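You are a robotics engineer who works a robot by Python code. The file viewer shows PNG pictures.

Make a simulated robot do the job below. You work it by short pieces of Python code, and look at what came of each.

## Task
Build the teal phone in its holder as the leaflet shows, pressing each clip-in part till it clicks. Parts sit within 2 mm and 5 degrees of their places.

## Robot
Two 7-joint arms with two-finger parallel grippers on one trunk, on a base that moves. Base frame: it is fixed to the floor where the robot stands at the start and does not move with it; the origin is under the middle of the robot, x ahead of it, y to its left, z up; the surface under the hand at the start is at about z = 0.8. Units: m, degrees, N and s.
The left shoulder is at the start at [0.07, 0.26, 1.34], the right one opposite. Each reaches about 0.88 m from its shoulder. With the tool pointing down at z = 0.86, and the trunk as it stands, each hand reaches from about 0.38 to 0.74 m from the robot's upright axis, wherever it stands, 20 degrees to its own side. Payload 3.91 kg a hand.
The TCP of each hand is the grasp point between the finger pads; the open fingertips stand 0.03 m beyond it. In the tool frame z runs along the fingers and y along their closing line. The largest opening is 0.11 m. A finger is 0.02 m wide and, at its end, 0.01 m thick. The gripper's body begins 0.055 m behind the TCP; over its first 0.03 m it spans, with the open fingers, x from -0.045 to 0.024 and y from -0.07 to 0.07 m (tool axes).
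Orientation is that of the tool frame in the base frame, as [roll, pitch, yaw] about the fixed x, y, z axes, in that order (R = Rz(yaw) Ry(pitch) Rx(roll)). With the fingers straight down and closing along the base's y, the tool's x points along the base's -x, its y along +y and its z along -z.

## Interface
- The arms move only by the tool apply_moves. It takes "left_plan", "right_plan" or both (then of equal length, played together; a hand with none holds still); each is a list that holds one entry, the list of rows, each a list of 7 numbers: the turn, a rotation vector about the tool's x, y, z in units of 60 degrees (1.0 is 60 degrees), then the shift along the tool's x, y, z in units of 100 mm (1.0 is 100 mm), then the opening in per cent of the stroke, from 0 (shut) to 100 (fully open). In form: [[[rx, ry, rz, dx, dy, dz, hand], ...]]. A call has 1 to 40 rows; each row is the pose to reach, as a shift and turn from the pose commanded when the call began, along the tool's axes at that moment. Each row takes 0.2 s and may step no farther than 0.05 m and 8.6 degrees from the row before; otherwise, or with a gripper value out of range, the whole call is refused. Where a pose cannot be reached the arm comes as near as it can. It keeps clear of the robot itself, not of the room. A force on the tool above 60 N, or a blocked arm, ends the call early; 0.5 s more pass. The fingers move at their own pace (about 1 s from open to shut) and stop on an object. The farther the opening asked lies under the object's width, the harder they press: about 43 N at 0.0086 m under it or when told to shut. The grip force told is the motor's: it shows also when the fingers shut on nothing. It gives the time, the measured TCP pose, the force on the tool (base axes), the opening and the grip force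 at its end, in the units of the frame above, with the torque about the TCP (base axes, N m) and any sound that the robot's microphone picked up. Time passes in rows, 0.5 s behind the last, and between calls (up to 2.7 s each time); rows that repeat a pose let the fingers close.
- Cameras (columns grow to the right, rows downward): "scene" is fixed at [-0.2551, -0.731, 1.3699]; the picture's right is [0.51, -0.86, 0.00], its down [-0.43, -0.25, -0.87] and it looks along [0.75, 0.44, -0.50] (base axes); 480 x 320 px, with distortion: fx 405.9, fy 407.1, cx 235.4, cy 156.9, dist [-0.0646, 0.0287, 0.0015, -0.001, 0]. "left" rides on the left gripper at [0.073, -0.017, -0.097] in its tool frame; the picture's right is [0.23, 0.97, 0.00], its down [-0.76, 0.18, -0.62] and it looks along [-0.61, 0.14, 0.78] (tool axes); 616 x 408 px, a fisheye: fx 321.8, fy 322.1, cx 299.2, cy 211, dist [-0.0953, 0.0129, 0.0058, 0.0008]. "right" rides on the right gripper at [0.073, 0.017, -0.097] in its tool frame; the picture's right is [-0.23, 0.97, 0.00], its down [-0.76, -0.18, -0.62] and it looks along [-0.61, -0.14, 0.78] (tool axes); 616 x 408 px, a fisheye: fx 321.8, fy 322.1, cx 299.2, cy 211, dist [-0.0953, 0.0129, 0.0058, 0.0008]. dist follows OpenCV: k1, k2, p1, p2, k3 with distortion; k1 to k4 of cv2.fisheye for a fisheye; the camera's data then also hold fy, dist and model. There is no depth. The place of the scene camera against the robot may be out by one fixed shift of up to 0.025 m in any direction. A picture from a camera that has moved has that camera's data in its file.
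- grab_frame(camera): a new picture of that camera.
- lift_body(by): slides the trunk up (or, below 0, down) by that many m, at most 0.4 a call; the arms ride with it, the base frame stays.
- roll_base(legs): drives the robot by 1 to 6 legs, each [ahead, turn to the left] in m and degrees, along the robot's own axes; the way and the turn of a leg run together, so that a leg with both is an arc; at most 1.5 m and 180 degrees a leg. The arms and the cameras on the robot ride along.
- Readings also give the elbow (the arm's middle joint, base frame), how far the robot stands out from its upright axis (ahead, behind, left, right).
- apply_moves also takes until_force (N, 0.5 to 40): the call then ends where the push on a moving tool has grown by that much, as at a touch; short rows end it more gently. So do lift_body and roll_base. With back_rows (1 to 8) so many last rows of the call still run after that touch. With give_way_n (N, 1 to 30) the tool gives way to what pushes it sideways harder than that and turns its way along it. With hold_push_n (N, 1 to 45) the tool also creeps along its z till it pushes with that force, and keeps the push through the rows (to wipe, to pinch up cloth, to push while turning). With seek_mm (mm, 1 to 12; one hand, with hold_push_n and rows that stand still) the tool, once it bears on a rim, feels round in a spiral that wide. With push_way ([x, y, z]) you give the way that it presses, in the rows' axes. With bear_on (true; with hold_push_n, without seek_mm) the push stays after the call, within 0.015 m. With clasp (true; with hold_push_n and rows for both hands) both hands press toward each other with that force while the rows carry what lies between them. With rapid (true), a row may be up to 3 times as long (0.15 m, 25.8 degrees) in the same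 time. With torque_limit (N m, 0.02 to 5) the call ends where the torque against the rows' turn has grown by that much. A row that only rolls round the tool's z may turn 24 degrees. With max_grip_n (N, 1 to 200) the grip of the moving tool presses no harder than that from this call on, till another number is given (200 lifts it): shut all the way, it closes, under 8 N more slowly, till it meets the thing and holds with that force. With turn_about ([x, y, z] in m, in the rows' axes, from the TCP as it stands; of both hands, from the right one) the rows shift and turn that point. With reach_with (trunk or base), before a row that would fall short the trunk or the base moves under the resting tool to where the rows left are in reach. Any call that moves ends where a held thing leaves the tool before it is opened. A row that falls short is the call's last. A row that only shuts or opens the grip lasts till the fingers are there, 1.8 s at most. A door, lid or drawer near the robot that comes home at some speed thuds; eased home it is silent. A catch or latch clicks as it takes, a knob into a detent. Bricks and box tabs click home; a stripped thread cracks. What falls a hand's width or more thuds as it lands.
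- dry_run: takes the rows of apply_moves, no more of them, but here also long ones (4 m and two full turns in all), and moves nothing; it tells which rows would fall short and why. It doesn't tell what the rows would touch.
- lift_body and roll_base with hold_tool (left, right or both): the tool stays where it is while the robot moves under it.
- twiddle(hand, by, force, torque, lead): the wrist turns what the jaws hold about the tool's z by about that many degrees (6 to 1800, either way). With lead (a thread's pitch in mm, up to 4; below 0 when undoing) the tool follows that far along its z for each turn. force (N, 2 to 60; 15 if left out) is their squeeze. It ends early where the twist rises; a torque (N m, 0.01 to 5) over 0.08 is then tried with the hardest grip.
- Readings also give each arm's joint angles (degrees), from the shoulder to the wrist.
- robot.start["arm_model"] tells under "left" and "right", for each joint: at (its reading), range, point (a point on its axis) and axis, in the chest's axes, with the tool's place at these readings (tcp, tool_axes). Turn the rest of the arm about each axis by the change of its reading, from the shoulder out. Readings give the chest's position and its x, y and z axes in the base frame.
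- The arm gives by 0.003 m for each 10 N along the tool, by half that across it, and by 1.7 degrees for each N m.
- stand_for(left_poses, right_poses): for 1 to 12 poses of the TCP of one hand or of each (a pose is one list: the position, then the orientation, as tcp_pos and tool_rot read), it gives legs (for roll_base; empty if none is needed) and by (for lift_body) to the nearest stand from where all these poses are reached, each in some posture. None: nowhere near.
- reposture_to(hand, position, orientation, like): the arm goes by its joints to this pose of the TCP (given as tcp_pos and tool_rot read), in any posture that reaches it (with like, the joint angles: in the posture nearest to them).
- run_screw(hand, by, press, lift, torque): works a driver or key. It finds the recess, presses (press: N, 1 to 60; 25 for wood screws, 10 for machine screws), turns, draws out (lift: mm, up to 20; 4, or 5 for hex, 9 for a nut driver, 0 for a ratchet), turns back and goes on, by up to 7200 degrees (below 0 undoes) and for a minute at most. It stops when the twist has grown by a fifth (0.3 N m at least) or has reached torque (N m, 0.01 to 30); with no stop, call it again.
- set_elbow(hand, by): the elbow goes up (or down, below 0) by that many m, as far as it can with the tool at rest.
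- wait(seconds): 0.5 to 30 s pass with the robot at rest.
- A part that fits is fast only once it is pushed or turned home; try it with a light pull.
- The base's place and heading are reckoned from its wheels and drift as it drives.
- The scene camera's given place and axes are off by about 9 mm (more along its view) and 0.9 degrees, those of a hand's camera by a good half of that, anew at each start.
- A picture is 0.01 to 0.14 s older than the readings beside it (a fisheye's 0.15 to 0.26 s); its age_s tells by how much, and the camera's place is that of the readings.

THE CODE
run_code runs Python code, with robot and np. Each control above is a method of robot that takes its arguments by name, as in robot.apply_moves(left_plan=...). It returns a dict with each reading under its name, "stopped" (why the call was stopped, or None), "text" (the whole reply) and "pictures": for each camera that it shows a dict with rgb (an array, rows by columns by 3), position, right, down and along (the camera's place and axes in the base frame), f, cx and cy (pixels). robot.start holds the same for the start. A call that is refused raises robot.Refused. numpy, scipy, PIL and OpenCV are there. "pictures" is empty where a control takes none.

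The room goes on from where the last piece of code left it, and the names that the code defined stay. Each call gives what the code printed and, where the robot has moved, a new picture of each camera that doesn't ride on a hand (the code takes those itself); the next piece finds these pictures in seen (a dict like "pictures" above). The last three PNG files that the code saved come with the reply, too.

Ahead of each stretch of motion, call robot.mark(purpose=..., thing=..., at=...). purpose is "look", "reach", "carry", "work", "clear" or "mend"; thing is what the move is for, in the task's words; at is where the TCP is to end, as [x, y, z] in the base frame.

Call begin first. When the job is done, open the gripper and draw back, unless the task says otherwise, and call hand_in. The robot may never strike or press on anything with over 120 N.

Request:
begin()

```text
The code runs in /workdir/runs/start0.
t: 0.0
left_tcp_pos: [0.3125, -0.0535, 1.1061]
left_tool_rot: [-180.0, 0.0, 180.0]
left_ft_force: [0.4, -0.3, -0.4]
left_moment: [0.06, 0.02, -0.02]
left_gripper_width: 0.11
left_grasp_force: 0.0
left_joint angles: [116.2, -14.7, -107.4, 119.4, -56.9, 10.8, -136.6]
left_elbow: [0.3976, 0.1356, 1.4888]
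right_tcp_pos: [0.4052, -0.4666, 1.1173]
right_tool_rot: [-179.9, 0.0, -180.0]
right_ft_force: [0.0, 1.1, -0.2]
right_moment: [-0.01, 0.01, -0.01]
right_gripper_width: 0.11
right_grasp_force: 0.0
right_joint angles: [-32.7, 134.6, 2.8, 121.0, -40.1, 14.1, 142.3]
right_elbow: [0.2387, -0.5262, 1.5504]
trunk travel left (down, up): [-0.85, 0.09]
robot x, y, heading: [-0.0004, 0.0007, -0.2]
stands out: [0.479, 0.284, 0.329, 0.611]
chest position: [-0.0005, 0.0, 1.3398]
chest axes: [[1.0, 0.0, -0.0001], [0.0, 1.0, 0.0003], [0.0001, -0.0003, 1.0]]
at 0 s; pictures: scene
```

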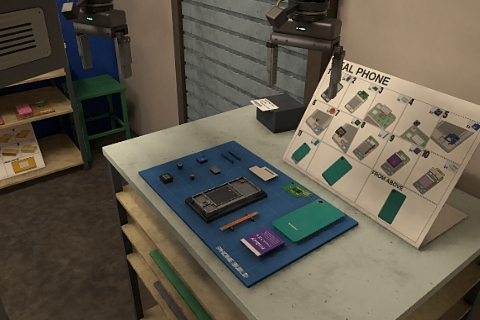

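```python
from PIL import Image
import cv2, json
print(robot.start.keys())
print(robot.start['arm_model'])
P={}
for c in ['scene','left','right']:
    r=robot.grab_frame(camera=c)
    print(r.keys())
    p=r['pictures'][c]; P[c]=p
    print({k:v for k,v in p.items() if k!='rgb'})
    im=Image.fromarray(p['rgb']); im=im.resize((im.width*3,im.height*3),Image.LANCZOS) if c=='scene' else im.resize((im.width*2,im.height*2),Image.LANCZOS)
    im.save(f'{c}.png')
```

```text
dict_keys(['stopped', 'text', 't', 'left_tcp_pos', 'left_tool_rot', 'left_ft_force', 'left_moment', 'left_gripper_width', 'left_grasp_force', 'left_joint angles', 'left_elbow', 'right_tcp_pos', 'right_tool_rot', 'right_ft_force', 'right_moment', 'right_gripper_width', 'right_grasp_force', 'right_joint angles', 'right_elbow', 'trunk travel left (down, up)', 'robot x, y, heading', 'stands out', 'chest position', 'chest axes', 'pictures', 'arm_model'])
{'left': {'at': [116.23, -14.71, -107.37, 119.43, -56.89, 10.85, -136.56], 'range': [[-66.0, 170.0], [-23.0, 147.0], [-147.0, 147.0], [2.0, 144.0], [-84.0, 84.0], [-115.0, 115.0], [-172.0, 172.0]], 'point': [[0.0698, 0.1881, 0.0], [0.0698, 0.2605, 0.0], [0.1683, 0.2317, 0.0486], [0.3954, 0.1358, 0.1503], [0.3014, -0.0428, 0.0316], [0.312, -0.0528, -0.0445], [0.312, -0.0528, -0.0995]], 'axis': [[0.0, -1.0, 0.0003], [-0.4422, 0.0002, 0.8969], [-0.8675, 0.2538, -0.4277], [0.49, 0.2885, -0.8226], [-0.7136, 0.6747, -0.1885], [0.687, 0.7266, 0.0], [-0.0002, 0.0002, 1.0]], 'slides': [False, False, False, False, False, False, False], 'tcp': [0.312, -0.0528, -0.2345], 'tool_axes': [[-1.0, -0.0007, -0.0002], [-0.0007, 1.0, -0.0002], [0.0002, -0.0002, -1.0]]}, 'right': {'at': [-32.74, 134.59, 2.77, 120.95, -40.05, 14.11, 142.31], 'range': [[-66.0, 170.0], [-23.0, 147.0],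 [-147.0, 147.0], [2.0, 144.0], [-84.0, 84.0], [-115.0, 115.0], [-172.0, 172.0]], 'point': [[0.0698, -0.1874, 0.0001], [0.0698, -0.2598, 0.0002], [0.1129, -0.3406, 0.0672], [0.2401, -0.5282, 0.2078], [0.3895, -0.4549, 0.0431], [0.4045, -0.4664, -0.0321], [0.4045, -0.4664, -0.0871]], 'axis': [[0.0, -1.0, 0.0003], [-0.8412, 0.0001, 0.5408], [0.3796, -0.712, 0.5907], [0.344, 0.7014, 0.6243], [0.7673, -0.5932, 0.2437], [0.6116, 0.7912, 0.0003], [0.0, 0.0003, -1.0]], 'slides': [False, False, False, False, False, False, False], 'tcp': [0.4045, -0.4663, -0.2221], 'tool_axes': [[-1.0, 0.0003, 0.0], [0.0003, 1.0, 0.0003], [0.0, 0.0003, -1.0]]}}
dict_keys(['stopped', 'text', 'taken', 'pictures'])
{'position': array([-0.2551, -0.731 ,  1.3699]), 'right': array([ 0.5084, -0.8611,  0.    ]), 'down': array([-0.4264, -0.2517, -0.8688]), 'along': array([ 0.7482,  0.4417, -0.4951]), 'f': 405.9, 'cx': 235.4, 'cy': 156.9, 'fy': 407.1, 'dist': array([-0.0646,  0.0287,  0.0015, -0.001 ,  0.    ]), 'model': 'radial', 'age_s': 0.106}
dict_keys(['stopped', 'text', 'taken', 'pictures'])
{'position': array([ 0.2401, -0.0722,  1.2027]), 'right': array([-2.277e-01,  9.737e-01, -5.000e-04]), 'down': array([0.7609, 0.1783, 0.6239]), 'along': array([ 0.6075,  0.1418, -0.7816]), 'f': 321.8, 'cx': 299.2, 'cy': 211.0, 'fy': 322.1, 'dist': array([-0.0953,  0.0129,  0.0058,  0.0008]), 'model': 'fisheye', 'age_s': 0.189}
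dict_keys(['stopped', 'text', 'taken', 'pictures'])
{'position': array([ 0.3317, -0.45  ,  1.2148]), 'right': array([0.2291, 0.9734, 0.0015]), 'down': array([ 0.7617, -0.1803,  0.6224]), 'along': array([ 0.6061, -0.1415, -0.7827]), 'f': 321.8, 'cx': 299.2, 'cy': 211.0, 'fy': 322.1, 'dist': array([-0.0953,  0.0129,  0.0058,  0.0008]), 'model': 'fisheye', 'age_s': 0.171}
at 0 s; pictures: scene.png, left.png, right.png
```

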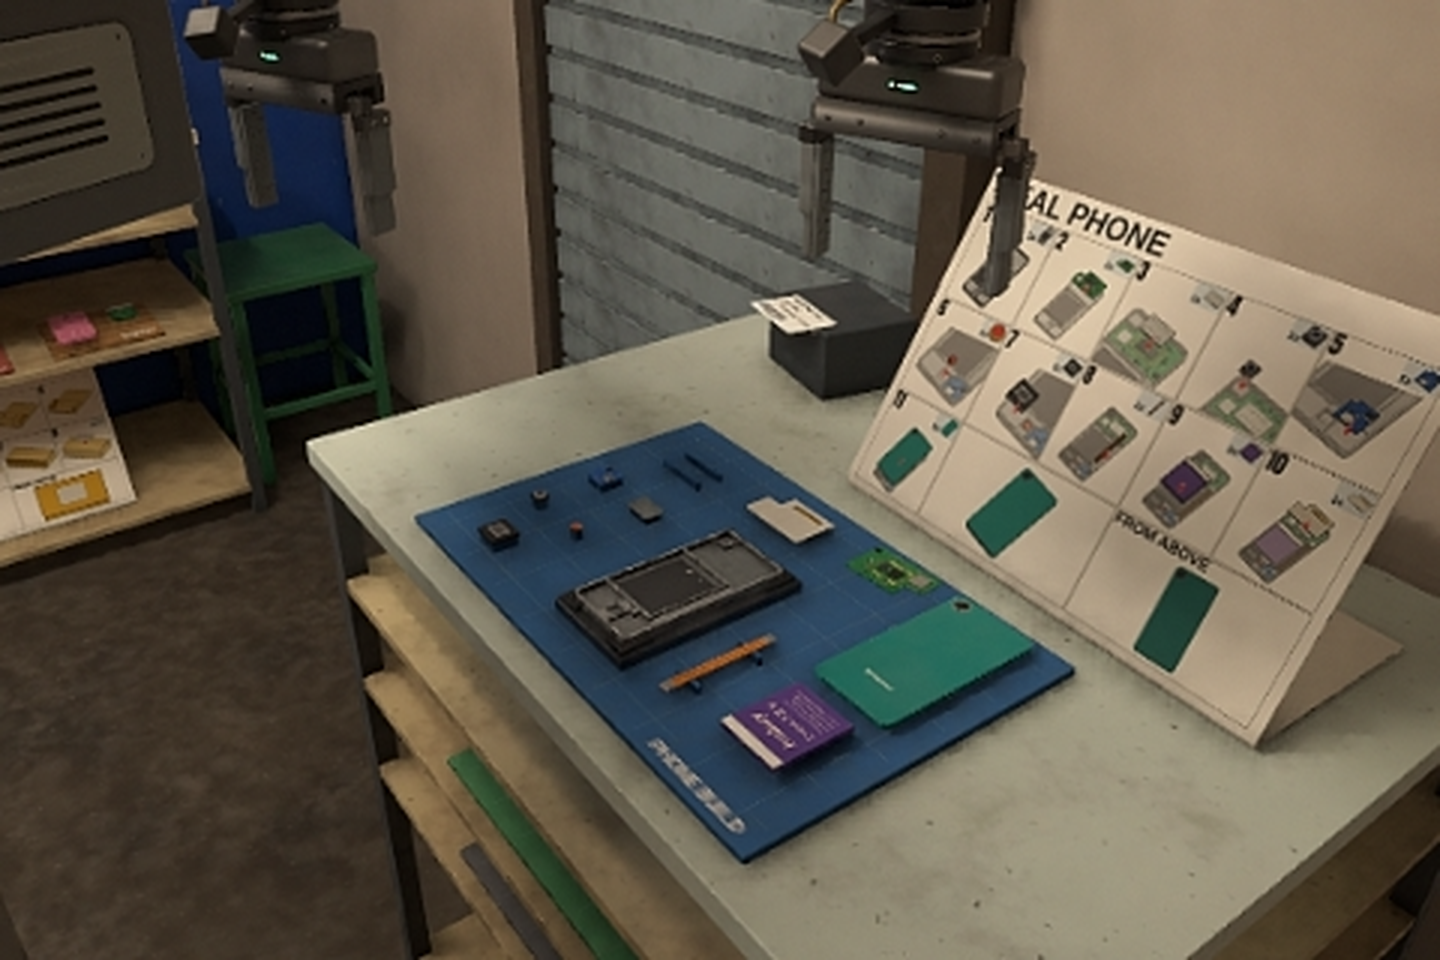

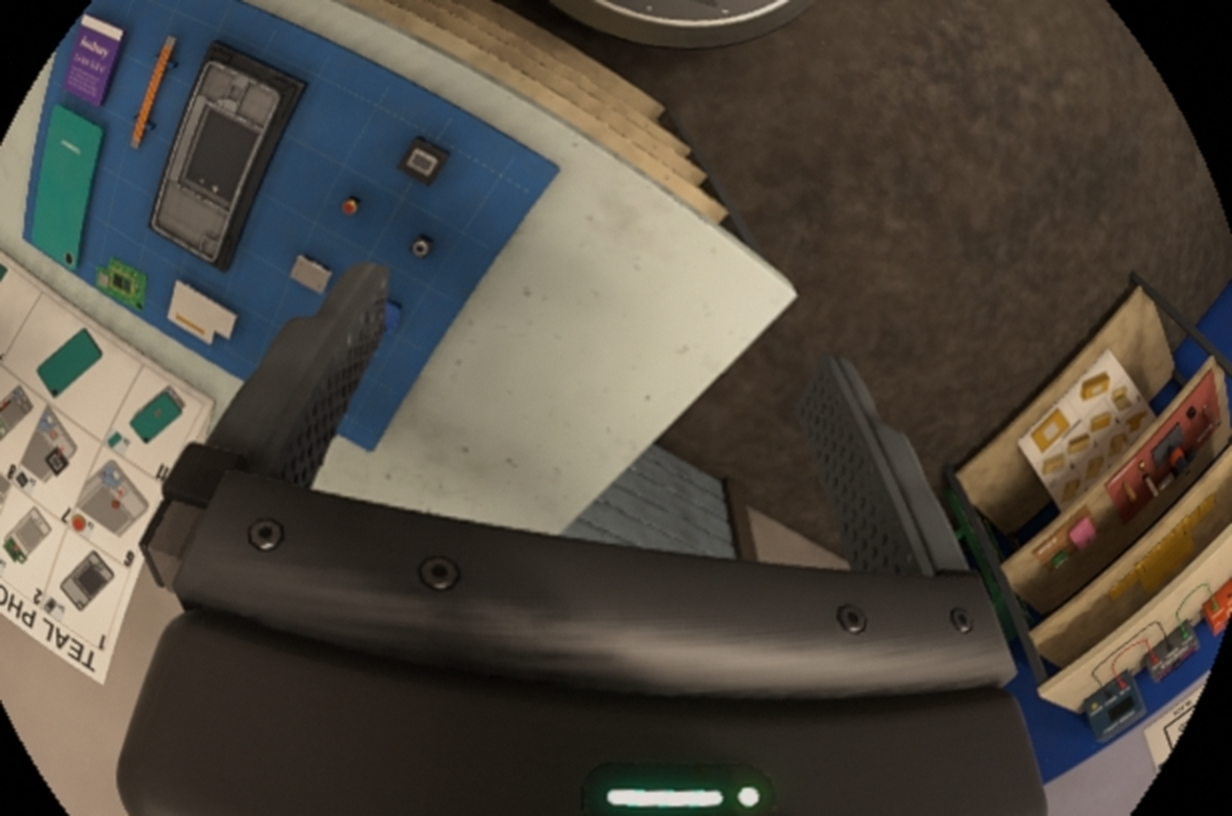

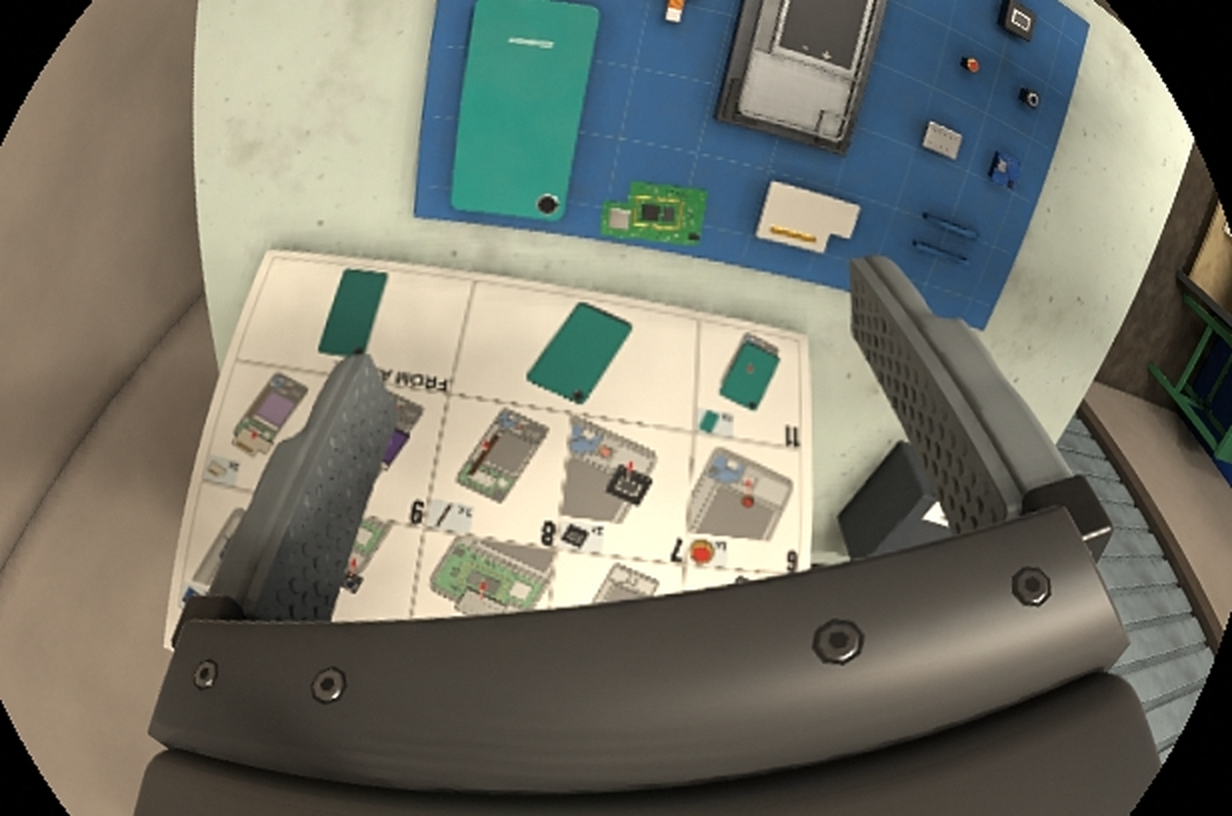

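```python
from scipy.spatial.transform import Rotation as Rot
import pickle
def grab(c,n=1):
    acc=None
    for i in range(n):
        p=robot.grab_frame(camera=c)['pictures'][c]
        acc=p['rgb'].astype(np.float32) if acc is None else acc+p['rgb']
    p=dict(p); p['rgb']=(acc/n); p['cam']=c
    return p
def camR(p):
    M=np.array([p['right'],p['down'],p['along']]).T
    U,S,Vt=np.linalg.svd(M); return U@Vt
def proj(p,X):
    X=np.asarray(X,float); sh=X.shape[:-1]; X=X.reshape(-1,3)
    Y=(X-p['position'])@camR(p)
    d=p['dist']
    if p['model']=='fisheye':
        r=np.hypot(Y[:,0],Y[:,1])+1e-12; th=np.arctan2(r,Y[:,2])
        td=th*(1+d[0]*th**2+d[1]*th**4+d[2]*th**6+d[3]*th**8)
        x=Y[:,0]/r*td; y=Y[:,1]/r*td
    else:
        a=Y[:,0]/Y[:,2]; b=Y[:,1]/Y[:,2]; r2=a*a+b*b
        k=1+d[0]*r2+d[1]*r2**2+d[4]*r2**3
        x=a*k+2*d[2]*a*b+d[3]*(r2+2*a*a); y=b*k+d[2]*(r2+2*b*b)+2*d[3]*a*b
    return np.stack([p['f']*x+p['cx'],p['fy']*y+p['cy']],-1).reshape(*sh,2)
def ray(p,uv):
    uv=np.asarray(uv,float).reshape(-1,1,2)
    K=np.array([[p['f'],0,p['cx']],[0,p['fy'],p['cy']],[0,0,1]])
    if p['model']=='fisheye':
        d=p['dist']; x=(uv[:,0,0]-p['cx'])/p['f']; y=(uv[:,0,1]-p['cy'])/p['fy']; td=np.hypot(x,y)+1e-12; th=td.copy()
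        for _ in range(20):
            f=th*(1+d[0]*th**2+d[1]*th**4+d[2]*th**6+d[3]*th**8)-td
            th-=f/(1+3*d[0]*th**2+5*d[1]*th**4+7*d[2]*th**6+9*d[3]*th**8)
        v=np.stack([x/td*np.sin(th),y/td*np.sin(th),np.cos(th)],-1)
    else:
        n=cv2.undistortPoints(uv,K,np.array(p['dist']))[:,0]; v=np.c_[n,np.ones(len(n))]; v/=np.linalg.norm(v,axis=1)[:,None]
    return v@camR(p).T
def onz(p,uv,z):
    v=ray(p,uv); t=(z-p['position'][2])/v[:,2]; return (p['position']+v*t[:,None]).squeeze()
def tri(obs):
    A=np.zeros((3,3));b=np.zeros(3)
    for p,uv in obs:
        v=ray(p,uv)[0]; M=np.eye(3)-np.outer(v,v); A+=M; b+=M@p['position']
    X=np.linalg.solve(A,b); return X,[np.round(proj(p,X)-uv,1) for p,uv in obs]
def plane_view(p,O,U,V,w,h,res):
    # O top-left, U right, V down
    a=np.arange(int(round(w/res)))*res; b=np.arange(int(round(h/res)))*res
    X=np.asarray(O)+a[None,:,None]*np.asarray(U)+b[:,None,None]*np.asarray(V)
    uv=proj(p,X).astype(np.float32)
    return cv2.remap(p['rgb'].astype(np.float32),uv[...,0],uv[...,1],cv2.INTER_CUBIC)
def save(im,name,gamma=1.0,gain=1.0):
    im=np.clip(np.asarray(im,float)*gain/255,0,1)**gamma*255
    Image.fromarray(im.astype(np.uint8)).save(name)
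def crop(p,x0,y0,x1,y1,s):
    return cv2.resize(p['rgb'][y0:y1,x0:x1].astype(np.float32),None,fx=s,fy=s,interpolation=cv2.INTER_CUBIC)
S0=grab('scene',12); L0=grab('left',12); R0=grab('right',12)
# matched points
pts={'motor':[(S0,(576/3,528/3)),(L0,(349/2,207/2)),(R0,(973/2,65/2))],
'matc1':[(S0,(417/3,518/3)),(L0,(558/2,166/2)),(R0,(1089/2,24/2))],
'matc2':[(S0,(700/3,422/3)),(L0,(372/2,450/2))],
'covcam':[(S0,(961/3,605/3)),(L0,(69/2,258/2)),(R0,(547/2,204/2))],
'leafBL':[(S0,(848/3,478/3)),(L0,(214/2,401/2)),(R0,(808/2,334/2))],
'leafBR':[(S0,(1255/3,745/3)),(R0,(271/2,251/2))],
'leafTL':[(S0,(1000/3,168/3)),(L0,(104/2,683/2))],
'matc3':[(S0,(1074/3,668/3)),(R0,(414/2,216/2))],}
for k,o in pts.items():
    o=[(p,np.array(u)-0.4) for p,u in o]
    print(k,*tri(o))
save(crop(S0,270,45,480,260,6),'a.png',0.9,1.15)
save(crop(S0,130,130,370,295,6),'b.png',0.75,1.15)
```

```text
motor [ 0.39556969 -0.20926734  0.83845222] [array([-5.2,  3.3]), array([-7.3,  3.1]), array([1.4, 5.2])]
matc1 [ 0.34998496 -0.08121328  0.83495152] [array([-4.7,  2.1]), array([-7.9,  3.2]), array([1.4, 2.9])]
matc2 [ 0.62957556 -0.18937388  0.81985536] [array([-3.3,  4.3]), array([-4.4,  7.7])]
covcam [ 0.46287109 -0.51280424  0.8275039 ] [array([-5.1,  5.2]), array([-4.4,  1.9]), array([1.3, 7.5])]
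leafBL [ 0.60446154 -0.35231902  0.81688403] [array([-5.4,  5. ]), array([-4.2,  3.5]), array([-0.9,  6.4])]
leafBR [ 0.43056621 -0.73003125  0.82254775] [array([-5.3,  2.7]), array([-4.4,  6.2])]
leafTL [ 0.76434918 -0.42132252  1.06687649] [array([-1.1,  5.4]), array([-1.3,  6.6])]
matc3 [ 0.43972743 -0.60592531  0.83249251] [array([-4.6,  1.6]), array([-5. ,  5.8])]
at 0 s; pictures: a.png, b.png
```

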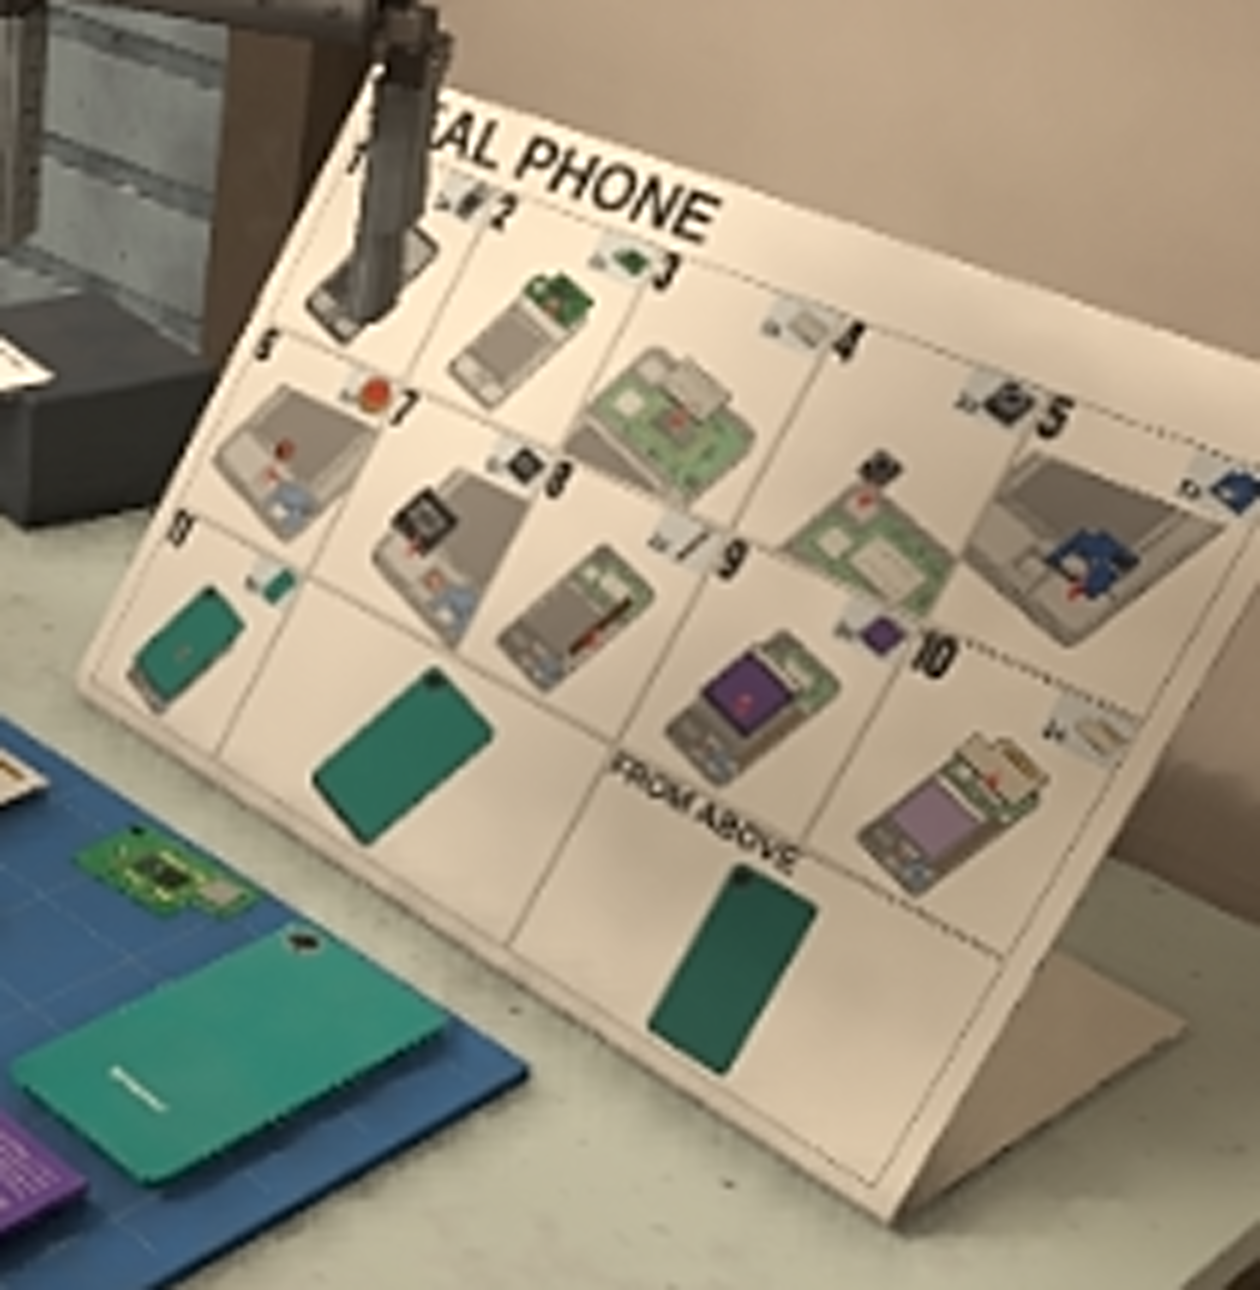

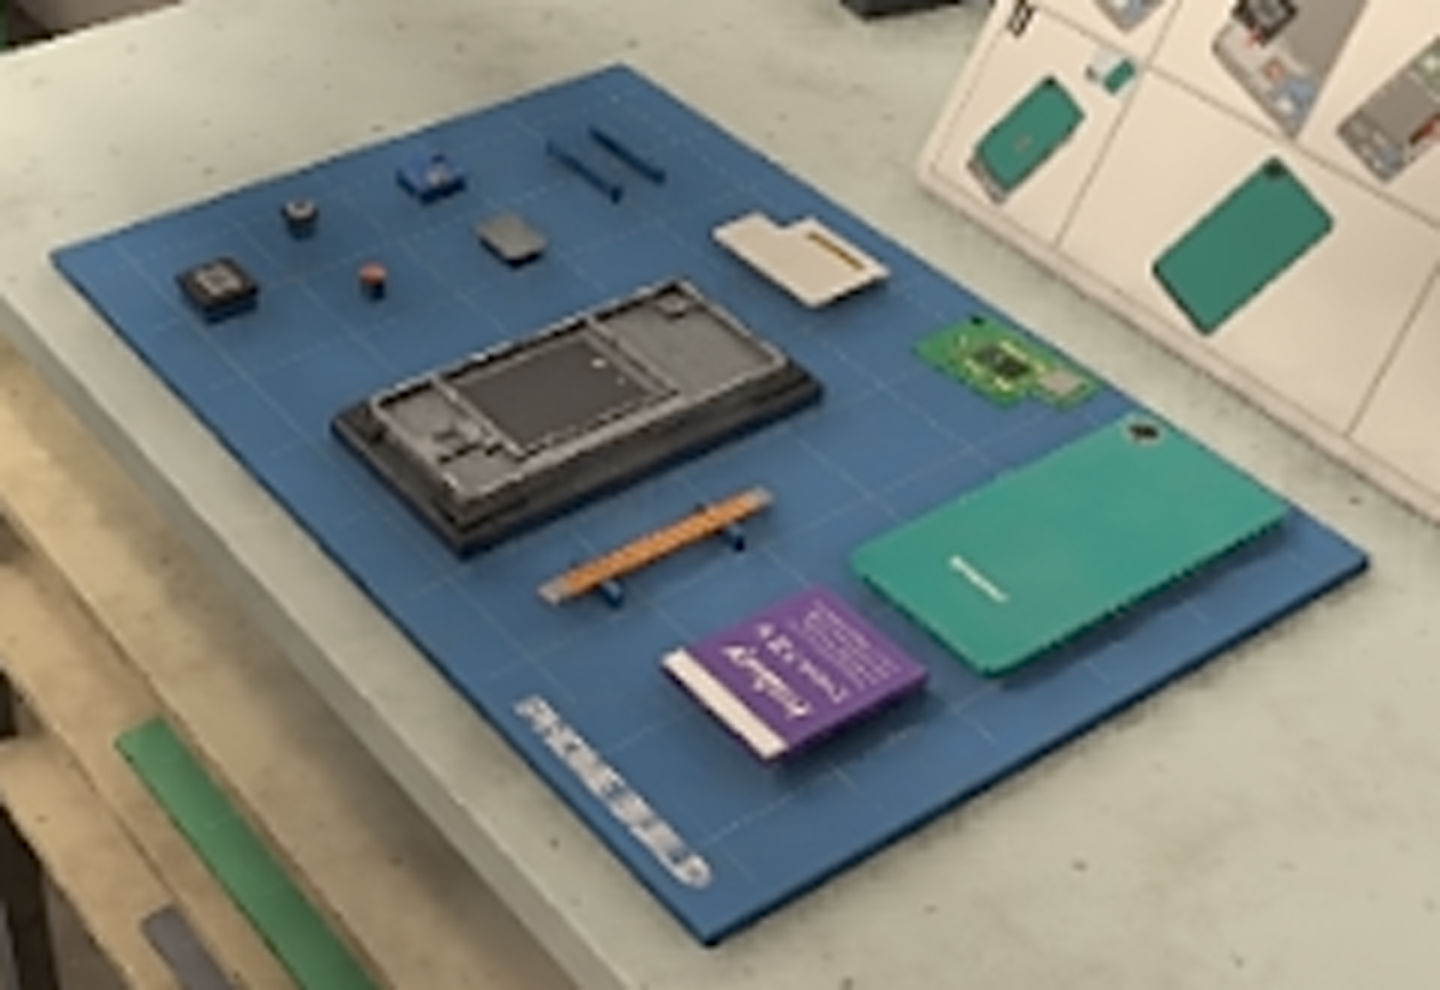

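```python
def topview(p,x0,x1,y0,y1,z,res):
    return plane_view(p,[x1,y1,z],[0,-1,0],[-1,0,0],y1-y0,x1-x0,res)
a=topview(L0,0.15,0.7,-0.7,-0.0,0.82,0.0005); save(a,'a.png',0.8,1.1)
a=topview(R0,0.15,0.7,-0.7,-0.0,0.82,0.0005); save(a,'b.png',0.8,1.0)
save(np.rot90(crop(L0,0,150,120,345,7),2),'c.png',1,1.1)
```

```text
at 0 s; pictures: a.png, b.png, c.png
```

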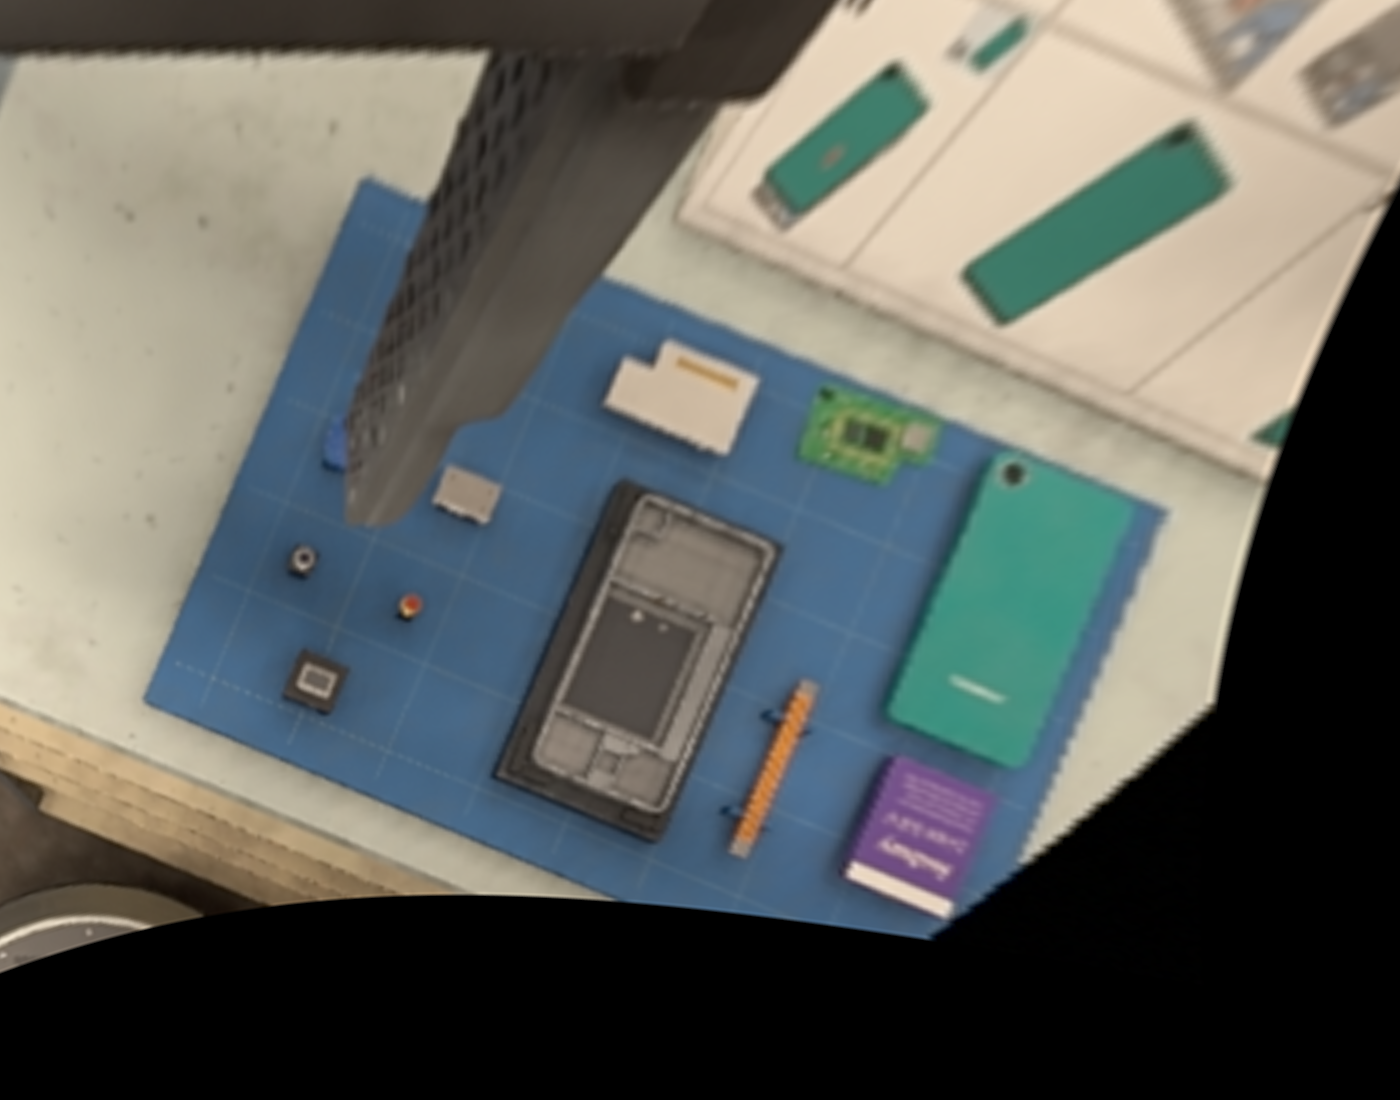

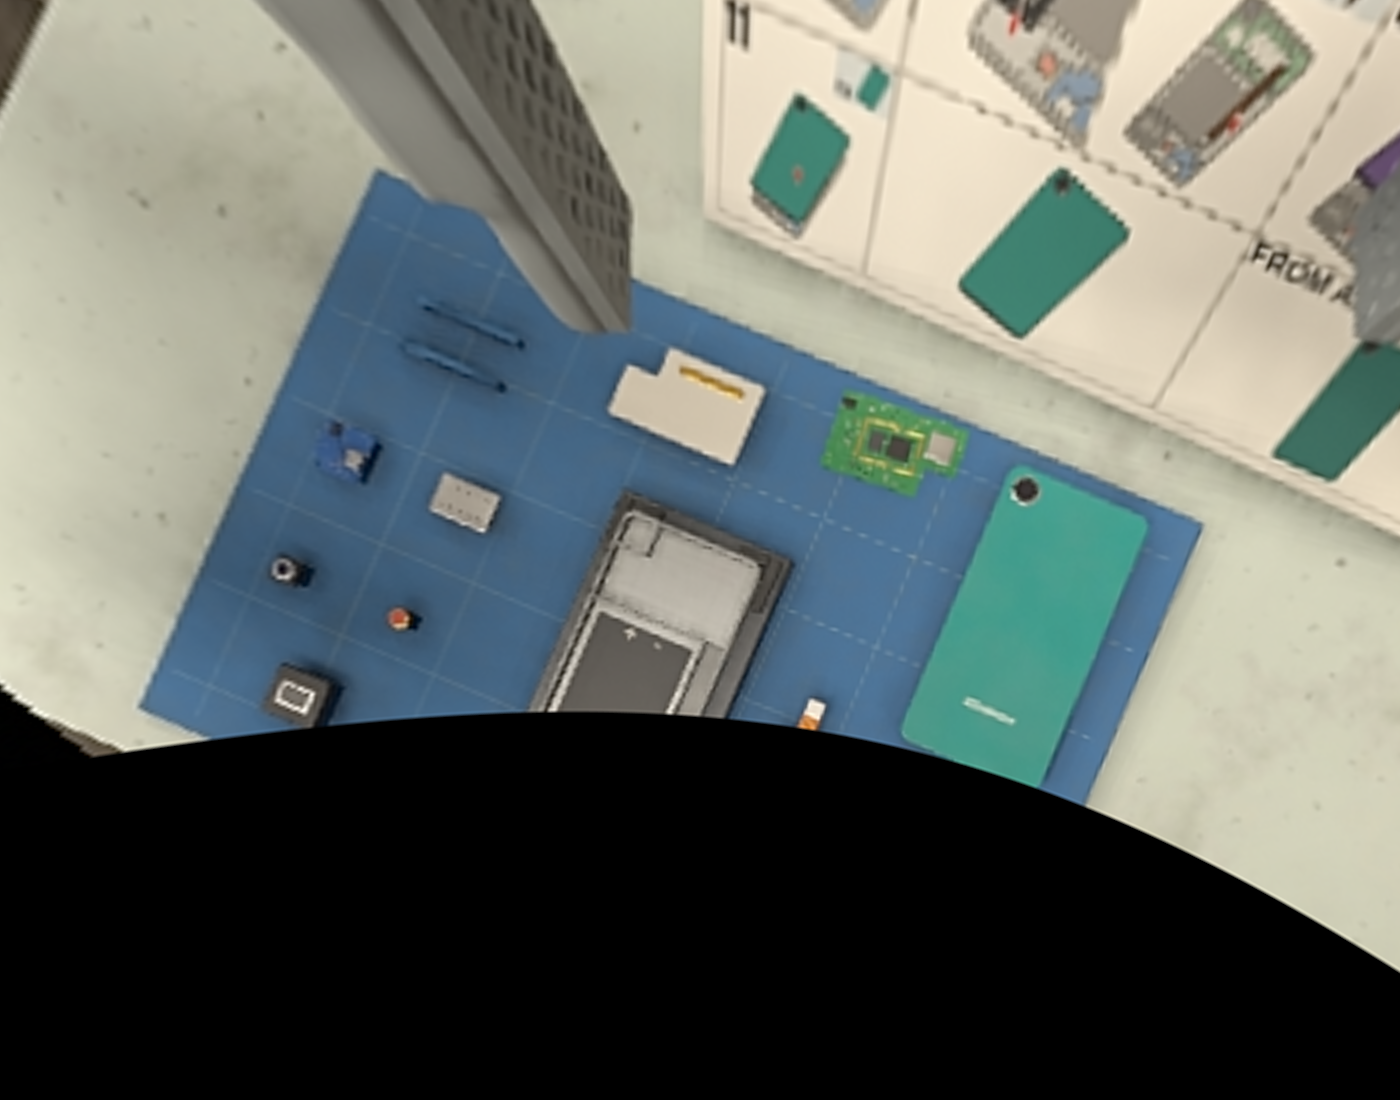

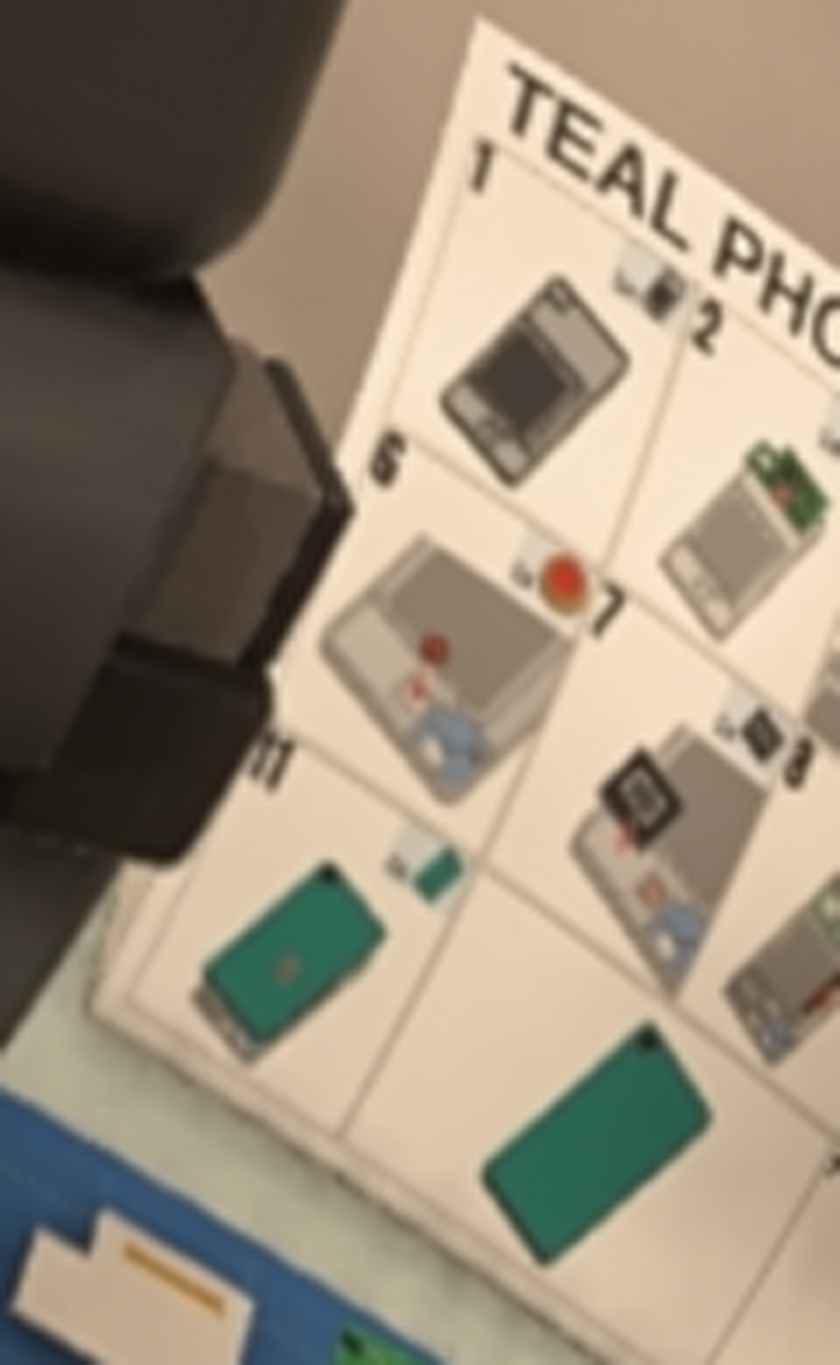

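```python
D0=np.diag([-1.,1,-1])
def Rz(a): return Rot.from_euler('z',a,degrees=True).as_matrix()
def Ry(a): return Rot.from_euler('y',a,degrees=True).as_matrix()
def Rx(a): return Rot.from_euler('x',a,degrees=True).as_matrix()
def tool(yaw,tilt=0,roll=0): return Rz(yaw)@Ry(-tilt)@Rx(roll)@D0
def eul(R): return Rot.from_matrix(R).as_euler('xyz',degrees=True)
def fromeul(e): return Rot.from_euler('xyz',e,degrees=True).as_matrix()
st=robot.start
CMD={h:[np.array(st[h+'_tcp_pos'],float),fromeul(st[h+'_tool_rot']),100.] for h in ['left','right']}
LAST=st
def mkrow(h,p,R,g):
    p0,R0_,_=CMD[h]
    rv=Rot.from_matrix(R0_.T@R).as_rotvec(degrees=True)/60
    return [float(v) for v in (*rv,*(R0_.T@(p-p0)*10),np.clip(g,0,100))]
def path(h,wps,v=0.03,w=7.0,ease=True,nmin=1):
    # wps: list of (pos,R,grip%); smooth pass through way points
    K=[(CMD[h][0],CMD[h][1],CMD[h][2])]
    for p,R,g in wps:
        K.append((np.array(K[-1][0] if p is None else p,float),K[-1][1] if R is None else R,K[-1][2] if g is None else g))
    c=[max(np.linalg.norm(b[0]-a[0])/v,np.degrees(Rot.from_matrix(a[1].T@b[1]).magnitude())/w,1e-3) for a,b in zip(K,K[1:])]
    s=np.r_[0,np.cumsum(c)]; T=s[-1]
    n=max(nmin,int(np.ceil(T+(1.5 if ease and T>1.5 else 0))))
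    sp=np.ones(n)
    if ease and n>=4: sp[0]=0.55; sp[-1]=0.35; sp[-2]=0.7
    ss=np.cumsum(sp)/sp.sum()*T
    out=[]
    for x in ss:
        i=min(np.searchsorted(s,x-1e-9)-1,len(c)-1); i=max(i,0); t=min(1,(x-s[i])/c[i]); a,b=K[i],K[i+1]
        R=a[1]@Rot.from_rotvec(Rot.from_matrix(a[1].T@b[1]).as_rotvec()*t).as_matrix()
        out.append((a[0]+(b[0]-a[0])*t,R,a[2]+(b[2]-a[2])*t))
    return out
def meas(h,r=None):
    r=r or LAST
    return np.array(r[h+'_tcp_pos'],float),fromeul(r[h+'_tool_rot'])
def brief(r,h):
    print('t',r['t'],'stop',r['stopped'],'| pos',r[h+'_tcp_pos'],'rot',r[h+'_tool_rot'],'F',r[h+'_ft_force'],'M',r[h+'_moment'],'w',r[h+'_gripper_width'],'g',r[h+'_grasp_force'],'q',r[h+'_joint angles'])
    known=set(st.keys())
    ex={k:v for k,v in r.items() if k not in known}
    if ex: print('   extra',ex)
def run(h,poses,verbose=False,**kw):
    global LAST
    rows=[mkrow(h,*q) for q in poses]
    r=robot.apply_moves(**{h+'_plan':[rows]},**kw); LAST=r
    CMD[h]=[np.array(poses[-1][0],float),poses[-1][1],poses[-1][2]]
    if r['stopped']:
        p,R=meas(h,r); CMD[h][0]=p
    brief(r,h)
    if verbose: print(r['text'])
    return r
def go(h,wps,v=0.03,w=7.0,**kw): return run(h,path(h,wps,v,w),**kw)
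def dry(h,wps):
    K=[(np.array(p,float),R,100) for p,R in wps]
    r=robot.dry_run(**{h+'_plan':[[mkrow(h,*q) for q in K]]}); print(r['text'])
BL=np.array([0.605,-0.36,0.81]);LU=np.array([-0.39,-0.92,0]);LV=np.array([0.51,-0.217,0.83]);LN=np.cross(LU,LV)
print(LN)
def leafpose(u,v,d,tilt=31,yaw=-18):
    R=tool(yaw,tilt); c=BL+u*LU+v*LV+d*LN
    return c-R@np.array([0.073,0.017,-0.097]),R
A1=leafpose(0.31,0.185,0.21);A2=leafpose(0.11,0.185,0.21)
print(A1[0],A2[0])
dry('right',[A1,A2])
for nm,xy in dict(ph_top=(0.42,-0.345),ph_bot=(0.315,-0.30),board=(0.48,-0.44),batt=(0.28,-0.46),cover=(0.39,-0.505),spk=(0.355,-0.155),sub=(0.47,-0.175)).items():
    for yaw in (-23,67,157,247):
        ys=np.linspace(0,yaw,4)[1:]
        K=[(np.array([*xy,0.95]),tool(y),100) for y in ys]+[(np.array([*xy,0.85]),tool(yaw),100)]
        r=robot.dry_run(right_plan=[[mkrow('right',*q) for q in K]]); print(nm,yaw,r['text'][:300].replace('\n',' '))
```

```text
[-0.7636   0.3237   0.55383]
[ 0.51986491 -0.66831023  1.03430685] [ 0.59786491 -0.48431023  1.03430685]
every row is in reach
ph_top -23 right hand would fall short: row 1, 2, 3, 4 (row 1: joint 1, 2 at its end (1 is at the shoulder); short by 0.021 m and 1.0 degrees; another posture of the arm reaches the last pose; with reach_with the robot looks for a place from which the rows are in reach)
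ph_top 67 right hand would fall short: row 1, 2, 3, 4 (row 1: joint 1, 2 at its end (1 is at the shoulder); short by 0.021 m and 2.0 degrees; another posture of the arm reaches the last pose; with reach_with the robot looks for a place from which the rows are in reach)
ph_top 157 right hand would fall short: row 1, 2, 3, 4 (row 1: joint 1, 2 at its end (1 is at the shoulder); short by 0.021 m and 5.0 degrees; another posture of the arm reaches the last pose; with reach_with the robot looks for a place from which the rows are in reach)
ph_top 247 right hand would fall short: row 1, 2, 3, 4 (row 1: joint 1, 2 at its end (1 is at the shoulder); short by 0.021 m and 8.0 degrees; another posture of the arm reaches the last pose; with reach_with the robot looks for a place from which the rows are in reach)
ph_bot -23 right hand would fall short: row 1, 2, 3, 4 (row 1: joint 1, 2, 7 at its end (1 is at the shoulder); short by 0.044 m and 1.0 degrees; another posture of the arm reaches the last pose; with reach_with the robot looks for a place from which the rows are in reach)
ph_bot 67 right hand would fall short: row 1, 2, 3, 4 (row 1: joint 1, 2 at its end (1 is at the shoulder); short by 0.045 m and 4.0 degrees; another posture of the arm reaches the last pose; with reach_with the robot looks for a place from which the rows are in reach)
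ph_bot 157 right hand would fall short: row 1, 2, 3, 4 (row 1: joint 1, 2 at its end (1 is at the shoulder); short by 0.045 m and 9.0 degrees; another posture of the arm reaches the last pose; with reach_with the robot looks for a place from which the rows are in reach)
ph_bot 247 right hand would fall short: row 1, 2, 3, 4 (row 1: joint 1, 2 at its end (1 is at the shoulder); short by 0.046 m and 14.0 degrees; another posture of the arm reaches the last pose; with reach_with the robot looks for a place from which the rows are in reach)
board -23 right hand would fall short: row 1, 2, 3, 4 (row 1: joint 1, 2 at its end (1 is at the shoulder); short by 0.009 m and 0.0 degrees; another posture of the arm reaches the last pose; with reach_with the robot looks for a place from which the rows are in reach)
board 67 right hand would fall short: row 1, 2, 3, 4 (row 1: joint 1, 2 at its end (1 is at the shoulder); short by 0.009 m and 1.0 degrees; another posture of the arm reaches the last pose; with reach_with the robot looks for a place from which the rows are in reach)
board 157 right hand would fall short: row 1, 2, 3, 4 (row 1: joint 1, 2 at its end (1 is at the shoulder); short by 0.009 m and 2.0 degrees; another posture of the arm reaches the last pose; with reach_with the robot looks for a place from which the rows are in reach)
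board 247 right hand would fall short: row 1, 2, 3, 4 (row 1: joint 1, 2 at its end (1 is at the shoulder); short by 0.009 m and 4.0 degrees; another posture of the arm reaches the last pose; with reach_with the robot looks for a place from which the rows are in reach)
batt -23 right hand would fall short: row 4 (row 4: joint 1 at its end (1 is at the shoulder); short by 0.07 m and 0.0 degrees; another posture of the arm reaches the last pose; with reach_with the robot looks for a place from which the rows are in reach)
batt 67 right hand would fall short: row 4 (row 4: joint 1 at its end (1 is at the shoulder); short by 0.07 m and 0.0 degrees; another posture of the arm reaches the last pose; with reach_with the robot looks for a place from which the rows are in reach)
batt 157 right hand would fall short: row 4 (row 4: joint 1 at its end (1 is at the shoulder); short by 0.069 m and 0.0 degrees; another posture of the arm reaches the last pose; with reach_with the robot looks for a place from which the rows are in reach)
batt 247 right hand would fall short: row 3, 4 (row 3: joint 7 at its end (1 is at the shoulder); short by 0.001 m and 75.0 degrees; another posture of the arm reaches the last pose; with reach_with the robot looks for a place from which the rows are in reach)
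cover -23 right hand would fall short: row 4 (row 4: joint 1 at its end (1 is at the shoulder); short by 0.076 m and 0.0 degrees; another posture of the arm reaches the last pose; with reach_with the robot looks for a place from which the rows are in reach)
cover 67 right hand would fall short: row 4 (row 4: joint 1 at its end (1 is at the shoulder); short by 0.076 m and 0.0 degrees; another posture of the arm reaches the last pose; with reach_with the robot looks for a place from which the rows are in reach)
cover 157 right hand would fall short: row 4 (row 4: joint 1 at its end (1 is at the shoulder); short by 0.076 m and 0.0 degrees; another posture of the arm reaches the last pose; with reach_with the robot looks for a place from which the rows are in reach)
cover 247 right hand would fall short: row 3, 4 (row 3: joint 1, 7 at its end (1 is at the shoulder); short by 0.002 m and 69.0 degrees; another posture of the arm reaches the last pose; with reach_with the robot looks for a place from which the rows are in reach)
spk -23 right hand would fall short: row 1, 2, 3, 4 (row 1: joint 2, 7 at its end (1 is at the shoulder); short by 0.19 m and 4.0 degrees; another posture of the arm reaches the last pose; with reach_with the robot looks for a place from which the rows are in reach)
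spk 67 right hand would fall short: row 1, 2, 3, 4 (row 1: joint 1, 2 at its end (1 is at the shoulder); short by 0.145 m and 9.0 degrees; another posture of the arm reaches the last pose; with reach_with the robot looks for a place from which the rows are in reach)
spk 157 right hand would fall short: row 1, 2, 3, 4 (row 1: joint 1, 2 at its end (1 is at the shoulder); short by 0.145 m and 21.0 degrees; another posture of the arm reaches the last pose; with reach_with the robot looks for a place from which the rows are in reach)
spk 247 right hand would fall short: row 1, 2, 3, 4 (row 1: joint 1, 2 at its end (1 is at the shoulder); short by 0.146 m and 33.0 degrees; another posture of the arm reaches the last pose; with reach_with the robot looks for a place from which the rows are in reach)
sub -23 right hand would fall short: row 1, 2, 3, 4 (row 1: joint 1, 2, 7 at its end (1 is at the shoulder); short by 0.139 m and 3.0 degrees; another posture of the arm reaches the last pose; with reach_with the robot looks for a place from which the rows are in reach)
sub 67 right hand would fall short: row 1, 2, 3, 4 (row 1: joint 1, 2 at its end (1 is at the shoulder); short by 0.139 m and 9.0 degrees; another posture of the arm reaches the last pose; with reach_with the robot looks for a place from which the rows are in reach)
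sub 157 right hand would fall short: row 1, 2, 3, 4 (row 1: joint 1, 2 at its end (1 is at the shoulder); short by 0.139 m and 21.0 degrees; another posture of the arm reaches the last pose; with reach_with the robot looks for a place from which the rows are in reach)
sub 247 right hand would fall short: row 1, 2, 3, 4 (row 1: joint 1, 2 at its end (1 is at the shoulder); short by 0.14 m and 33.0 degrees; another posture of the arm reaches the last pose; with reach_with the robot looks for a place from which the rows are in reach)
at 0 s; pictures: scene
```

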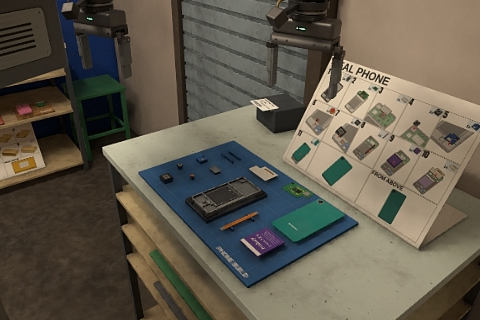

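```python
from scipy.optimize import least_squares
AM=st['arm_model']
def fk(h,q,cz=1.3398,full=False):
    m=AM[h]; R=np.eye(3); t=np.zeros(3); pts=[]
    for i in range(7):
        a=np.array(m['axis'][i]); a=a/np.linalg.norm(a); p=np.array(m['point'][i])
        pts.append(R@p+t+[0,0,cz])
        Ri=Rot.from_rotvec(a*np.radians(q[i]-m['at'][i])).as_matrix()
        t=R@(p-Ri@p)+t; R=R@Ri
    T=np.array(m['tool_axes']).T
    P=R@np.array(m['tcp'])+t+[0,0,cz]
    return (P,R@T,pts) if full else (P,R@T)
def ik(h,p,R,cz,q0,reg=1e-3,qref=None):
    rg=np.array(AM[h]['range']); mid=rg.mean(1); hw=(rg[:,1]-rg[:,0])/2
    def f(q):
        P,Q=fk(h,q,cz)
        return np.r_[(P-p)*10,Rot.from_matrix(Q@R.T).as_rotvec(),reg*(((q-mid)/hw)**3 if qref is None else (q-qref)/60)]
    s=least_squares(f,np.clip(q0,rg[:,0]+.1,rg[:,1]-.1),bounds=(rg[:,0],rg[:,1]),x_scale=60,max_nfev=60)
    return s.x,np.linalg.norm(s.fun[:6]),np.min(np.minimum(s.x-rg[:,0],rg[:,1]-s.x))
rng=np.random.default_rng(0)
import time;t0=time.time()
for cz in (1.34,1.2,1.05):
  for h in ('right','left'):
    rg=np.array(AM[h]['range']); sols=[]
    for k in range(10):
        q,e,mg=ik(h,np.array([0.37,-0.32,0.85]),tool(67),cz,rng.uniform(rg[:,0],rg[:,1]),reg=1e-2)
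        if e<3e-3 and not any(np.abs(q-s).max()<8 for s in sols):
            sols.append(q); print(cz,h,np.round(q),round(mg),'elbow',np.round(fk(h,q,cz,True)[2][3],2))
print(time.time()-t0)
```

```text
1.34 right [ 85. -18. 140. 113.  42. -23. 116.] 5 elbow [ 0.43 -0.16  1.28]
1.34 right [   9.  -20.   47.  112.  -57. -114.  -60.] 1 elbow [ 0.15 -0.15  0.98]
1.34 right [  66.   49. -107.  112.  -62.  -27.   82.] 22 elbow [ 0.31 -0.53  1.22]
1.2 right [  96.   50. -121.  131.  -67.  -14.  101.] 13 elbow [ 0.34 -0.53  1.21]
1.2 right [-66. 146.  24. 131. -36. -14. 101.] 0 elbow [ 0.37 -0.46  1.3 ]
1.05 right [134. -19. 139. 139.  40.   8.  97.] 4 elbow [ 0.35 -0.16  1.29]
1.05 right [ 126.   50. -125.  140.  -69.   10.  108.] 4 elbow [ 0.29 -0.53  1.19]
1.05 right [-44. 137.  38. 140. -55.   9. 107.] 4 elbow [ 0.29 -0.5   1.24]
9.276175260543823
at 0 s; pictures: none, as the robot has not moved
```

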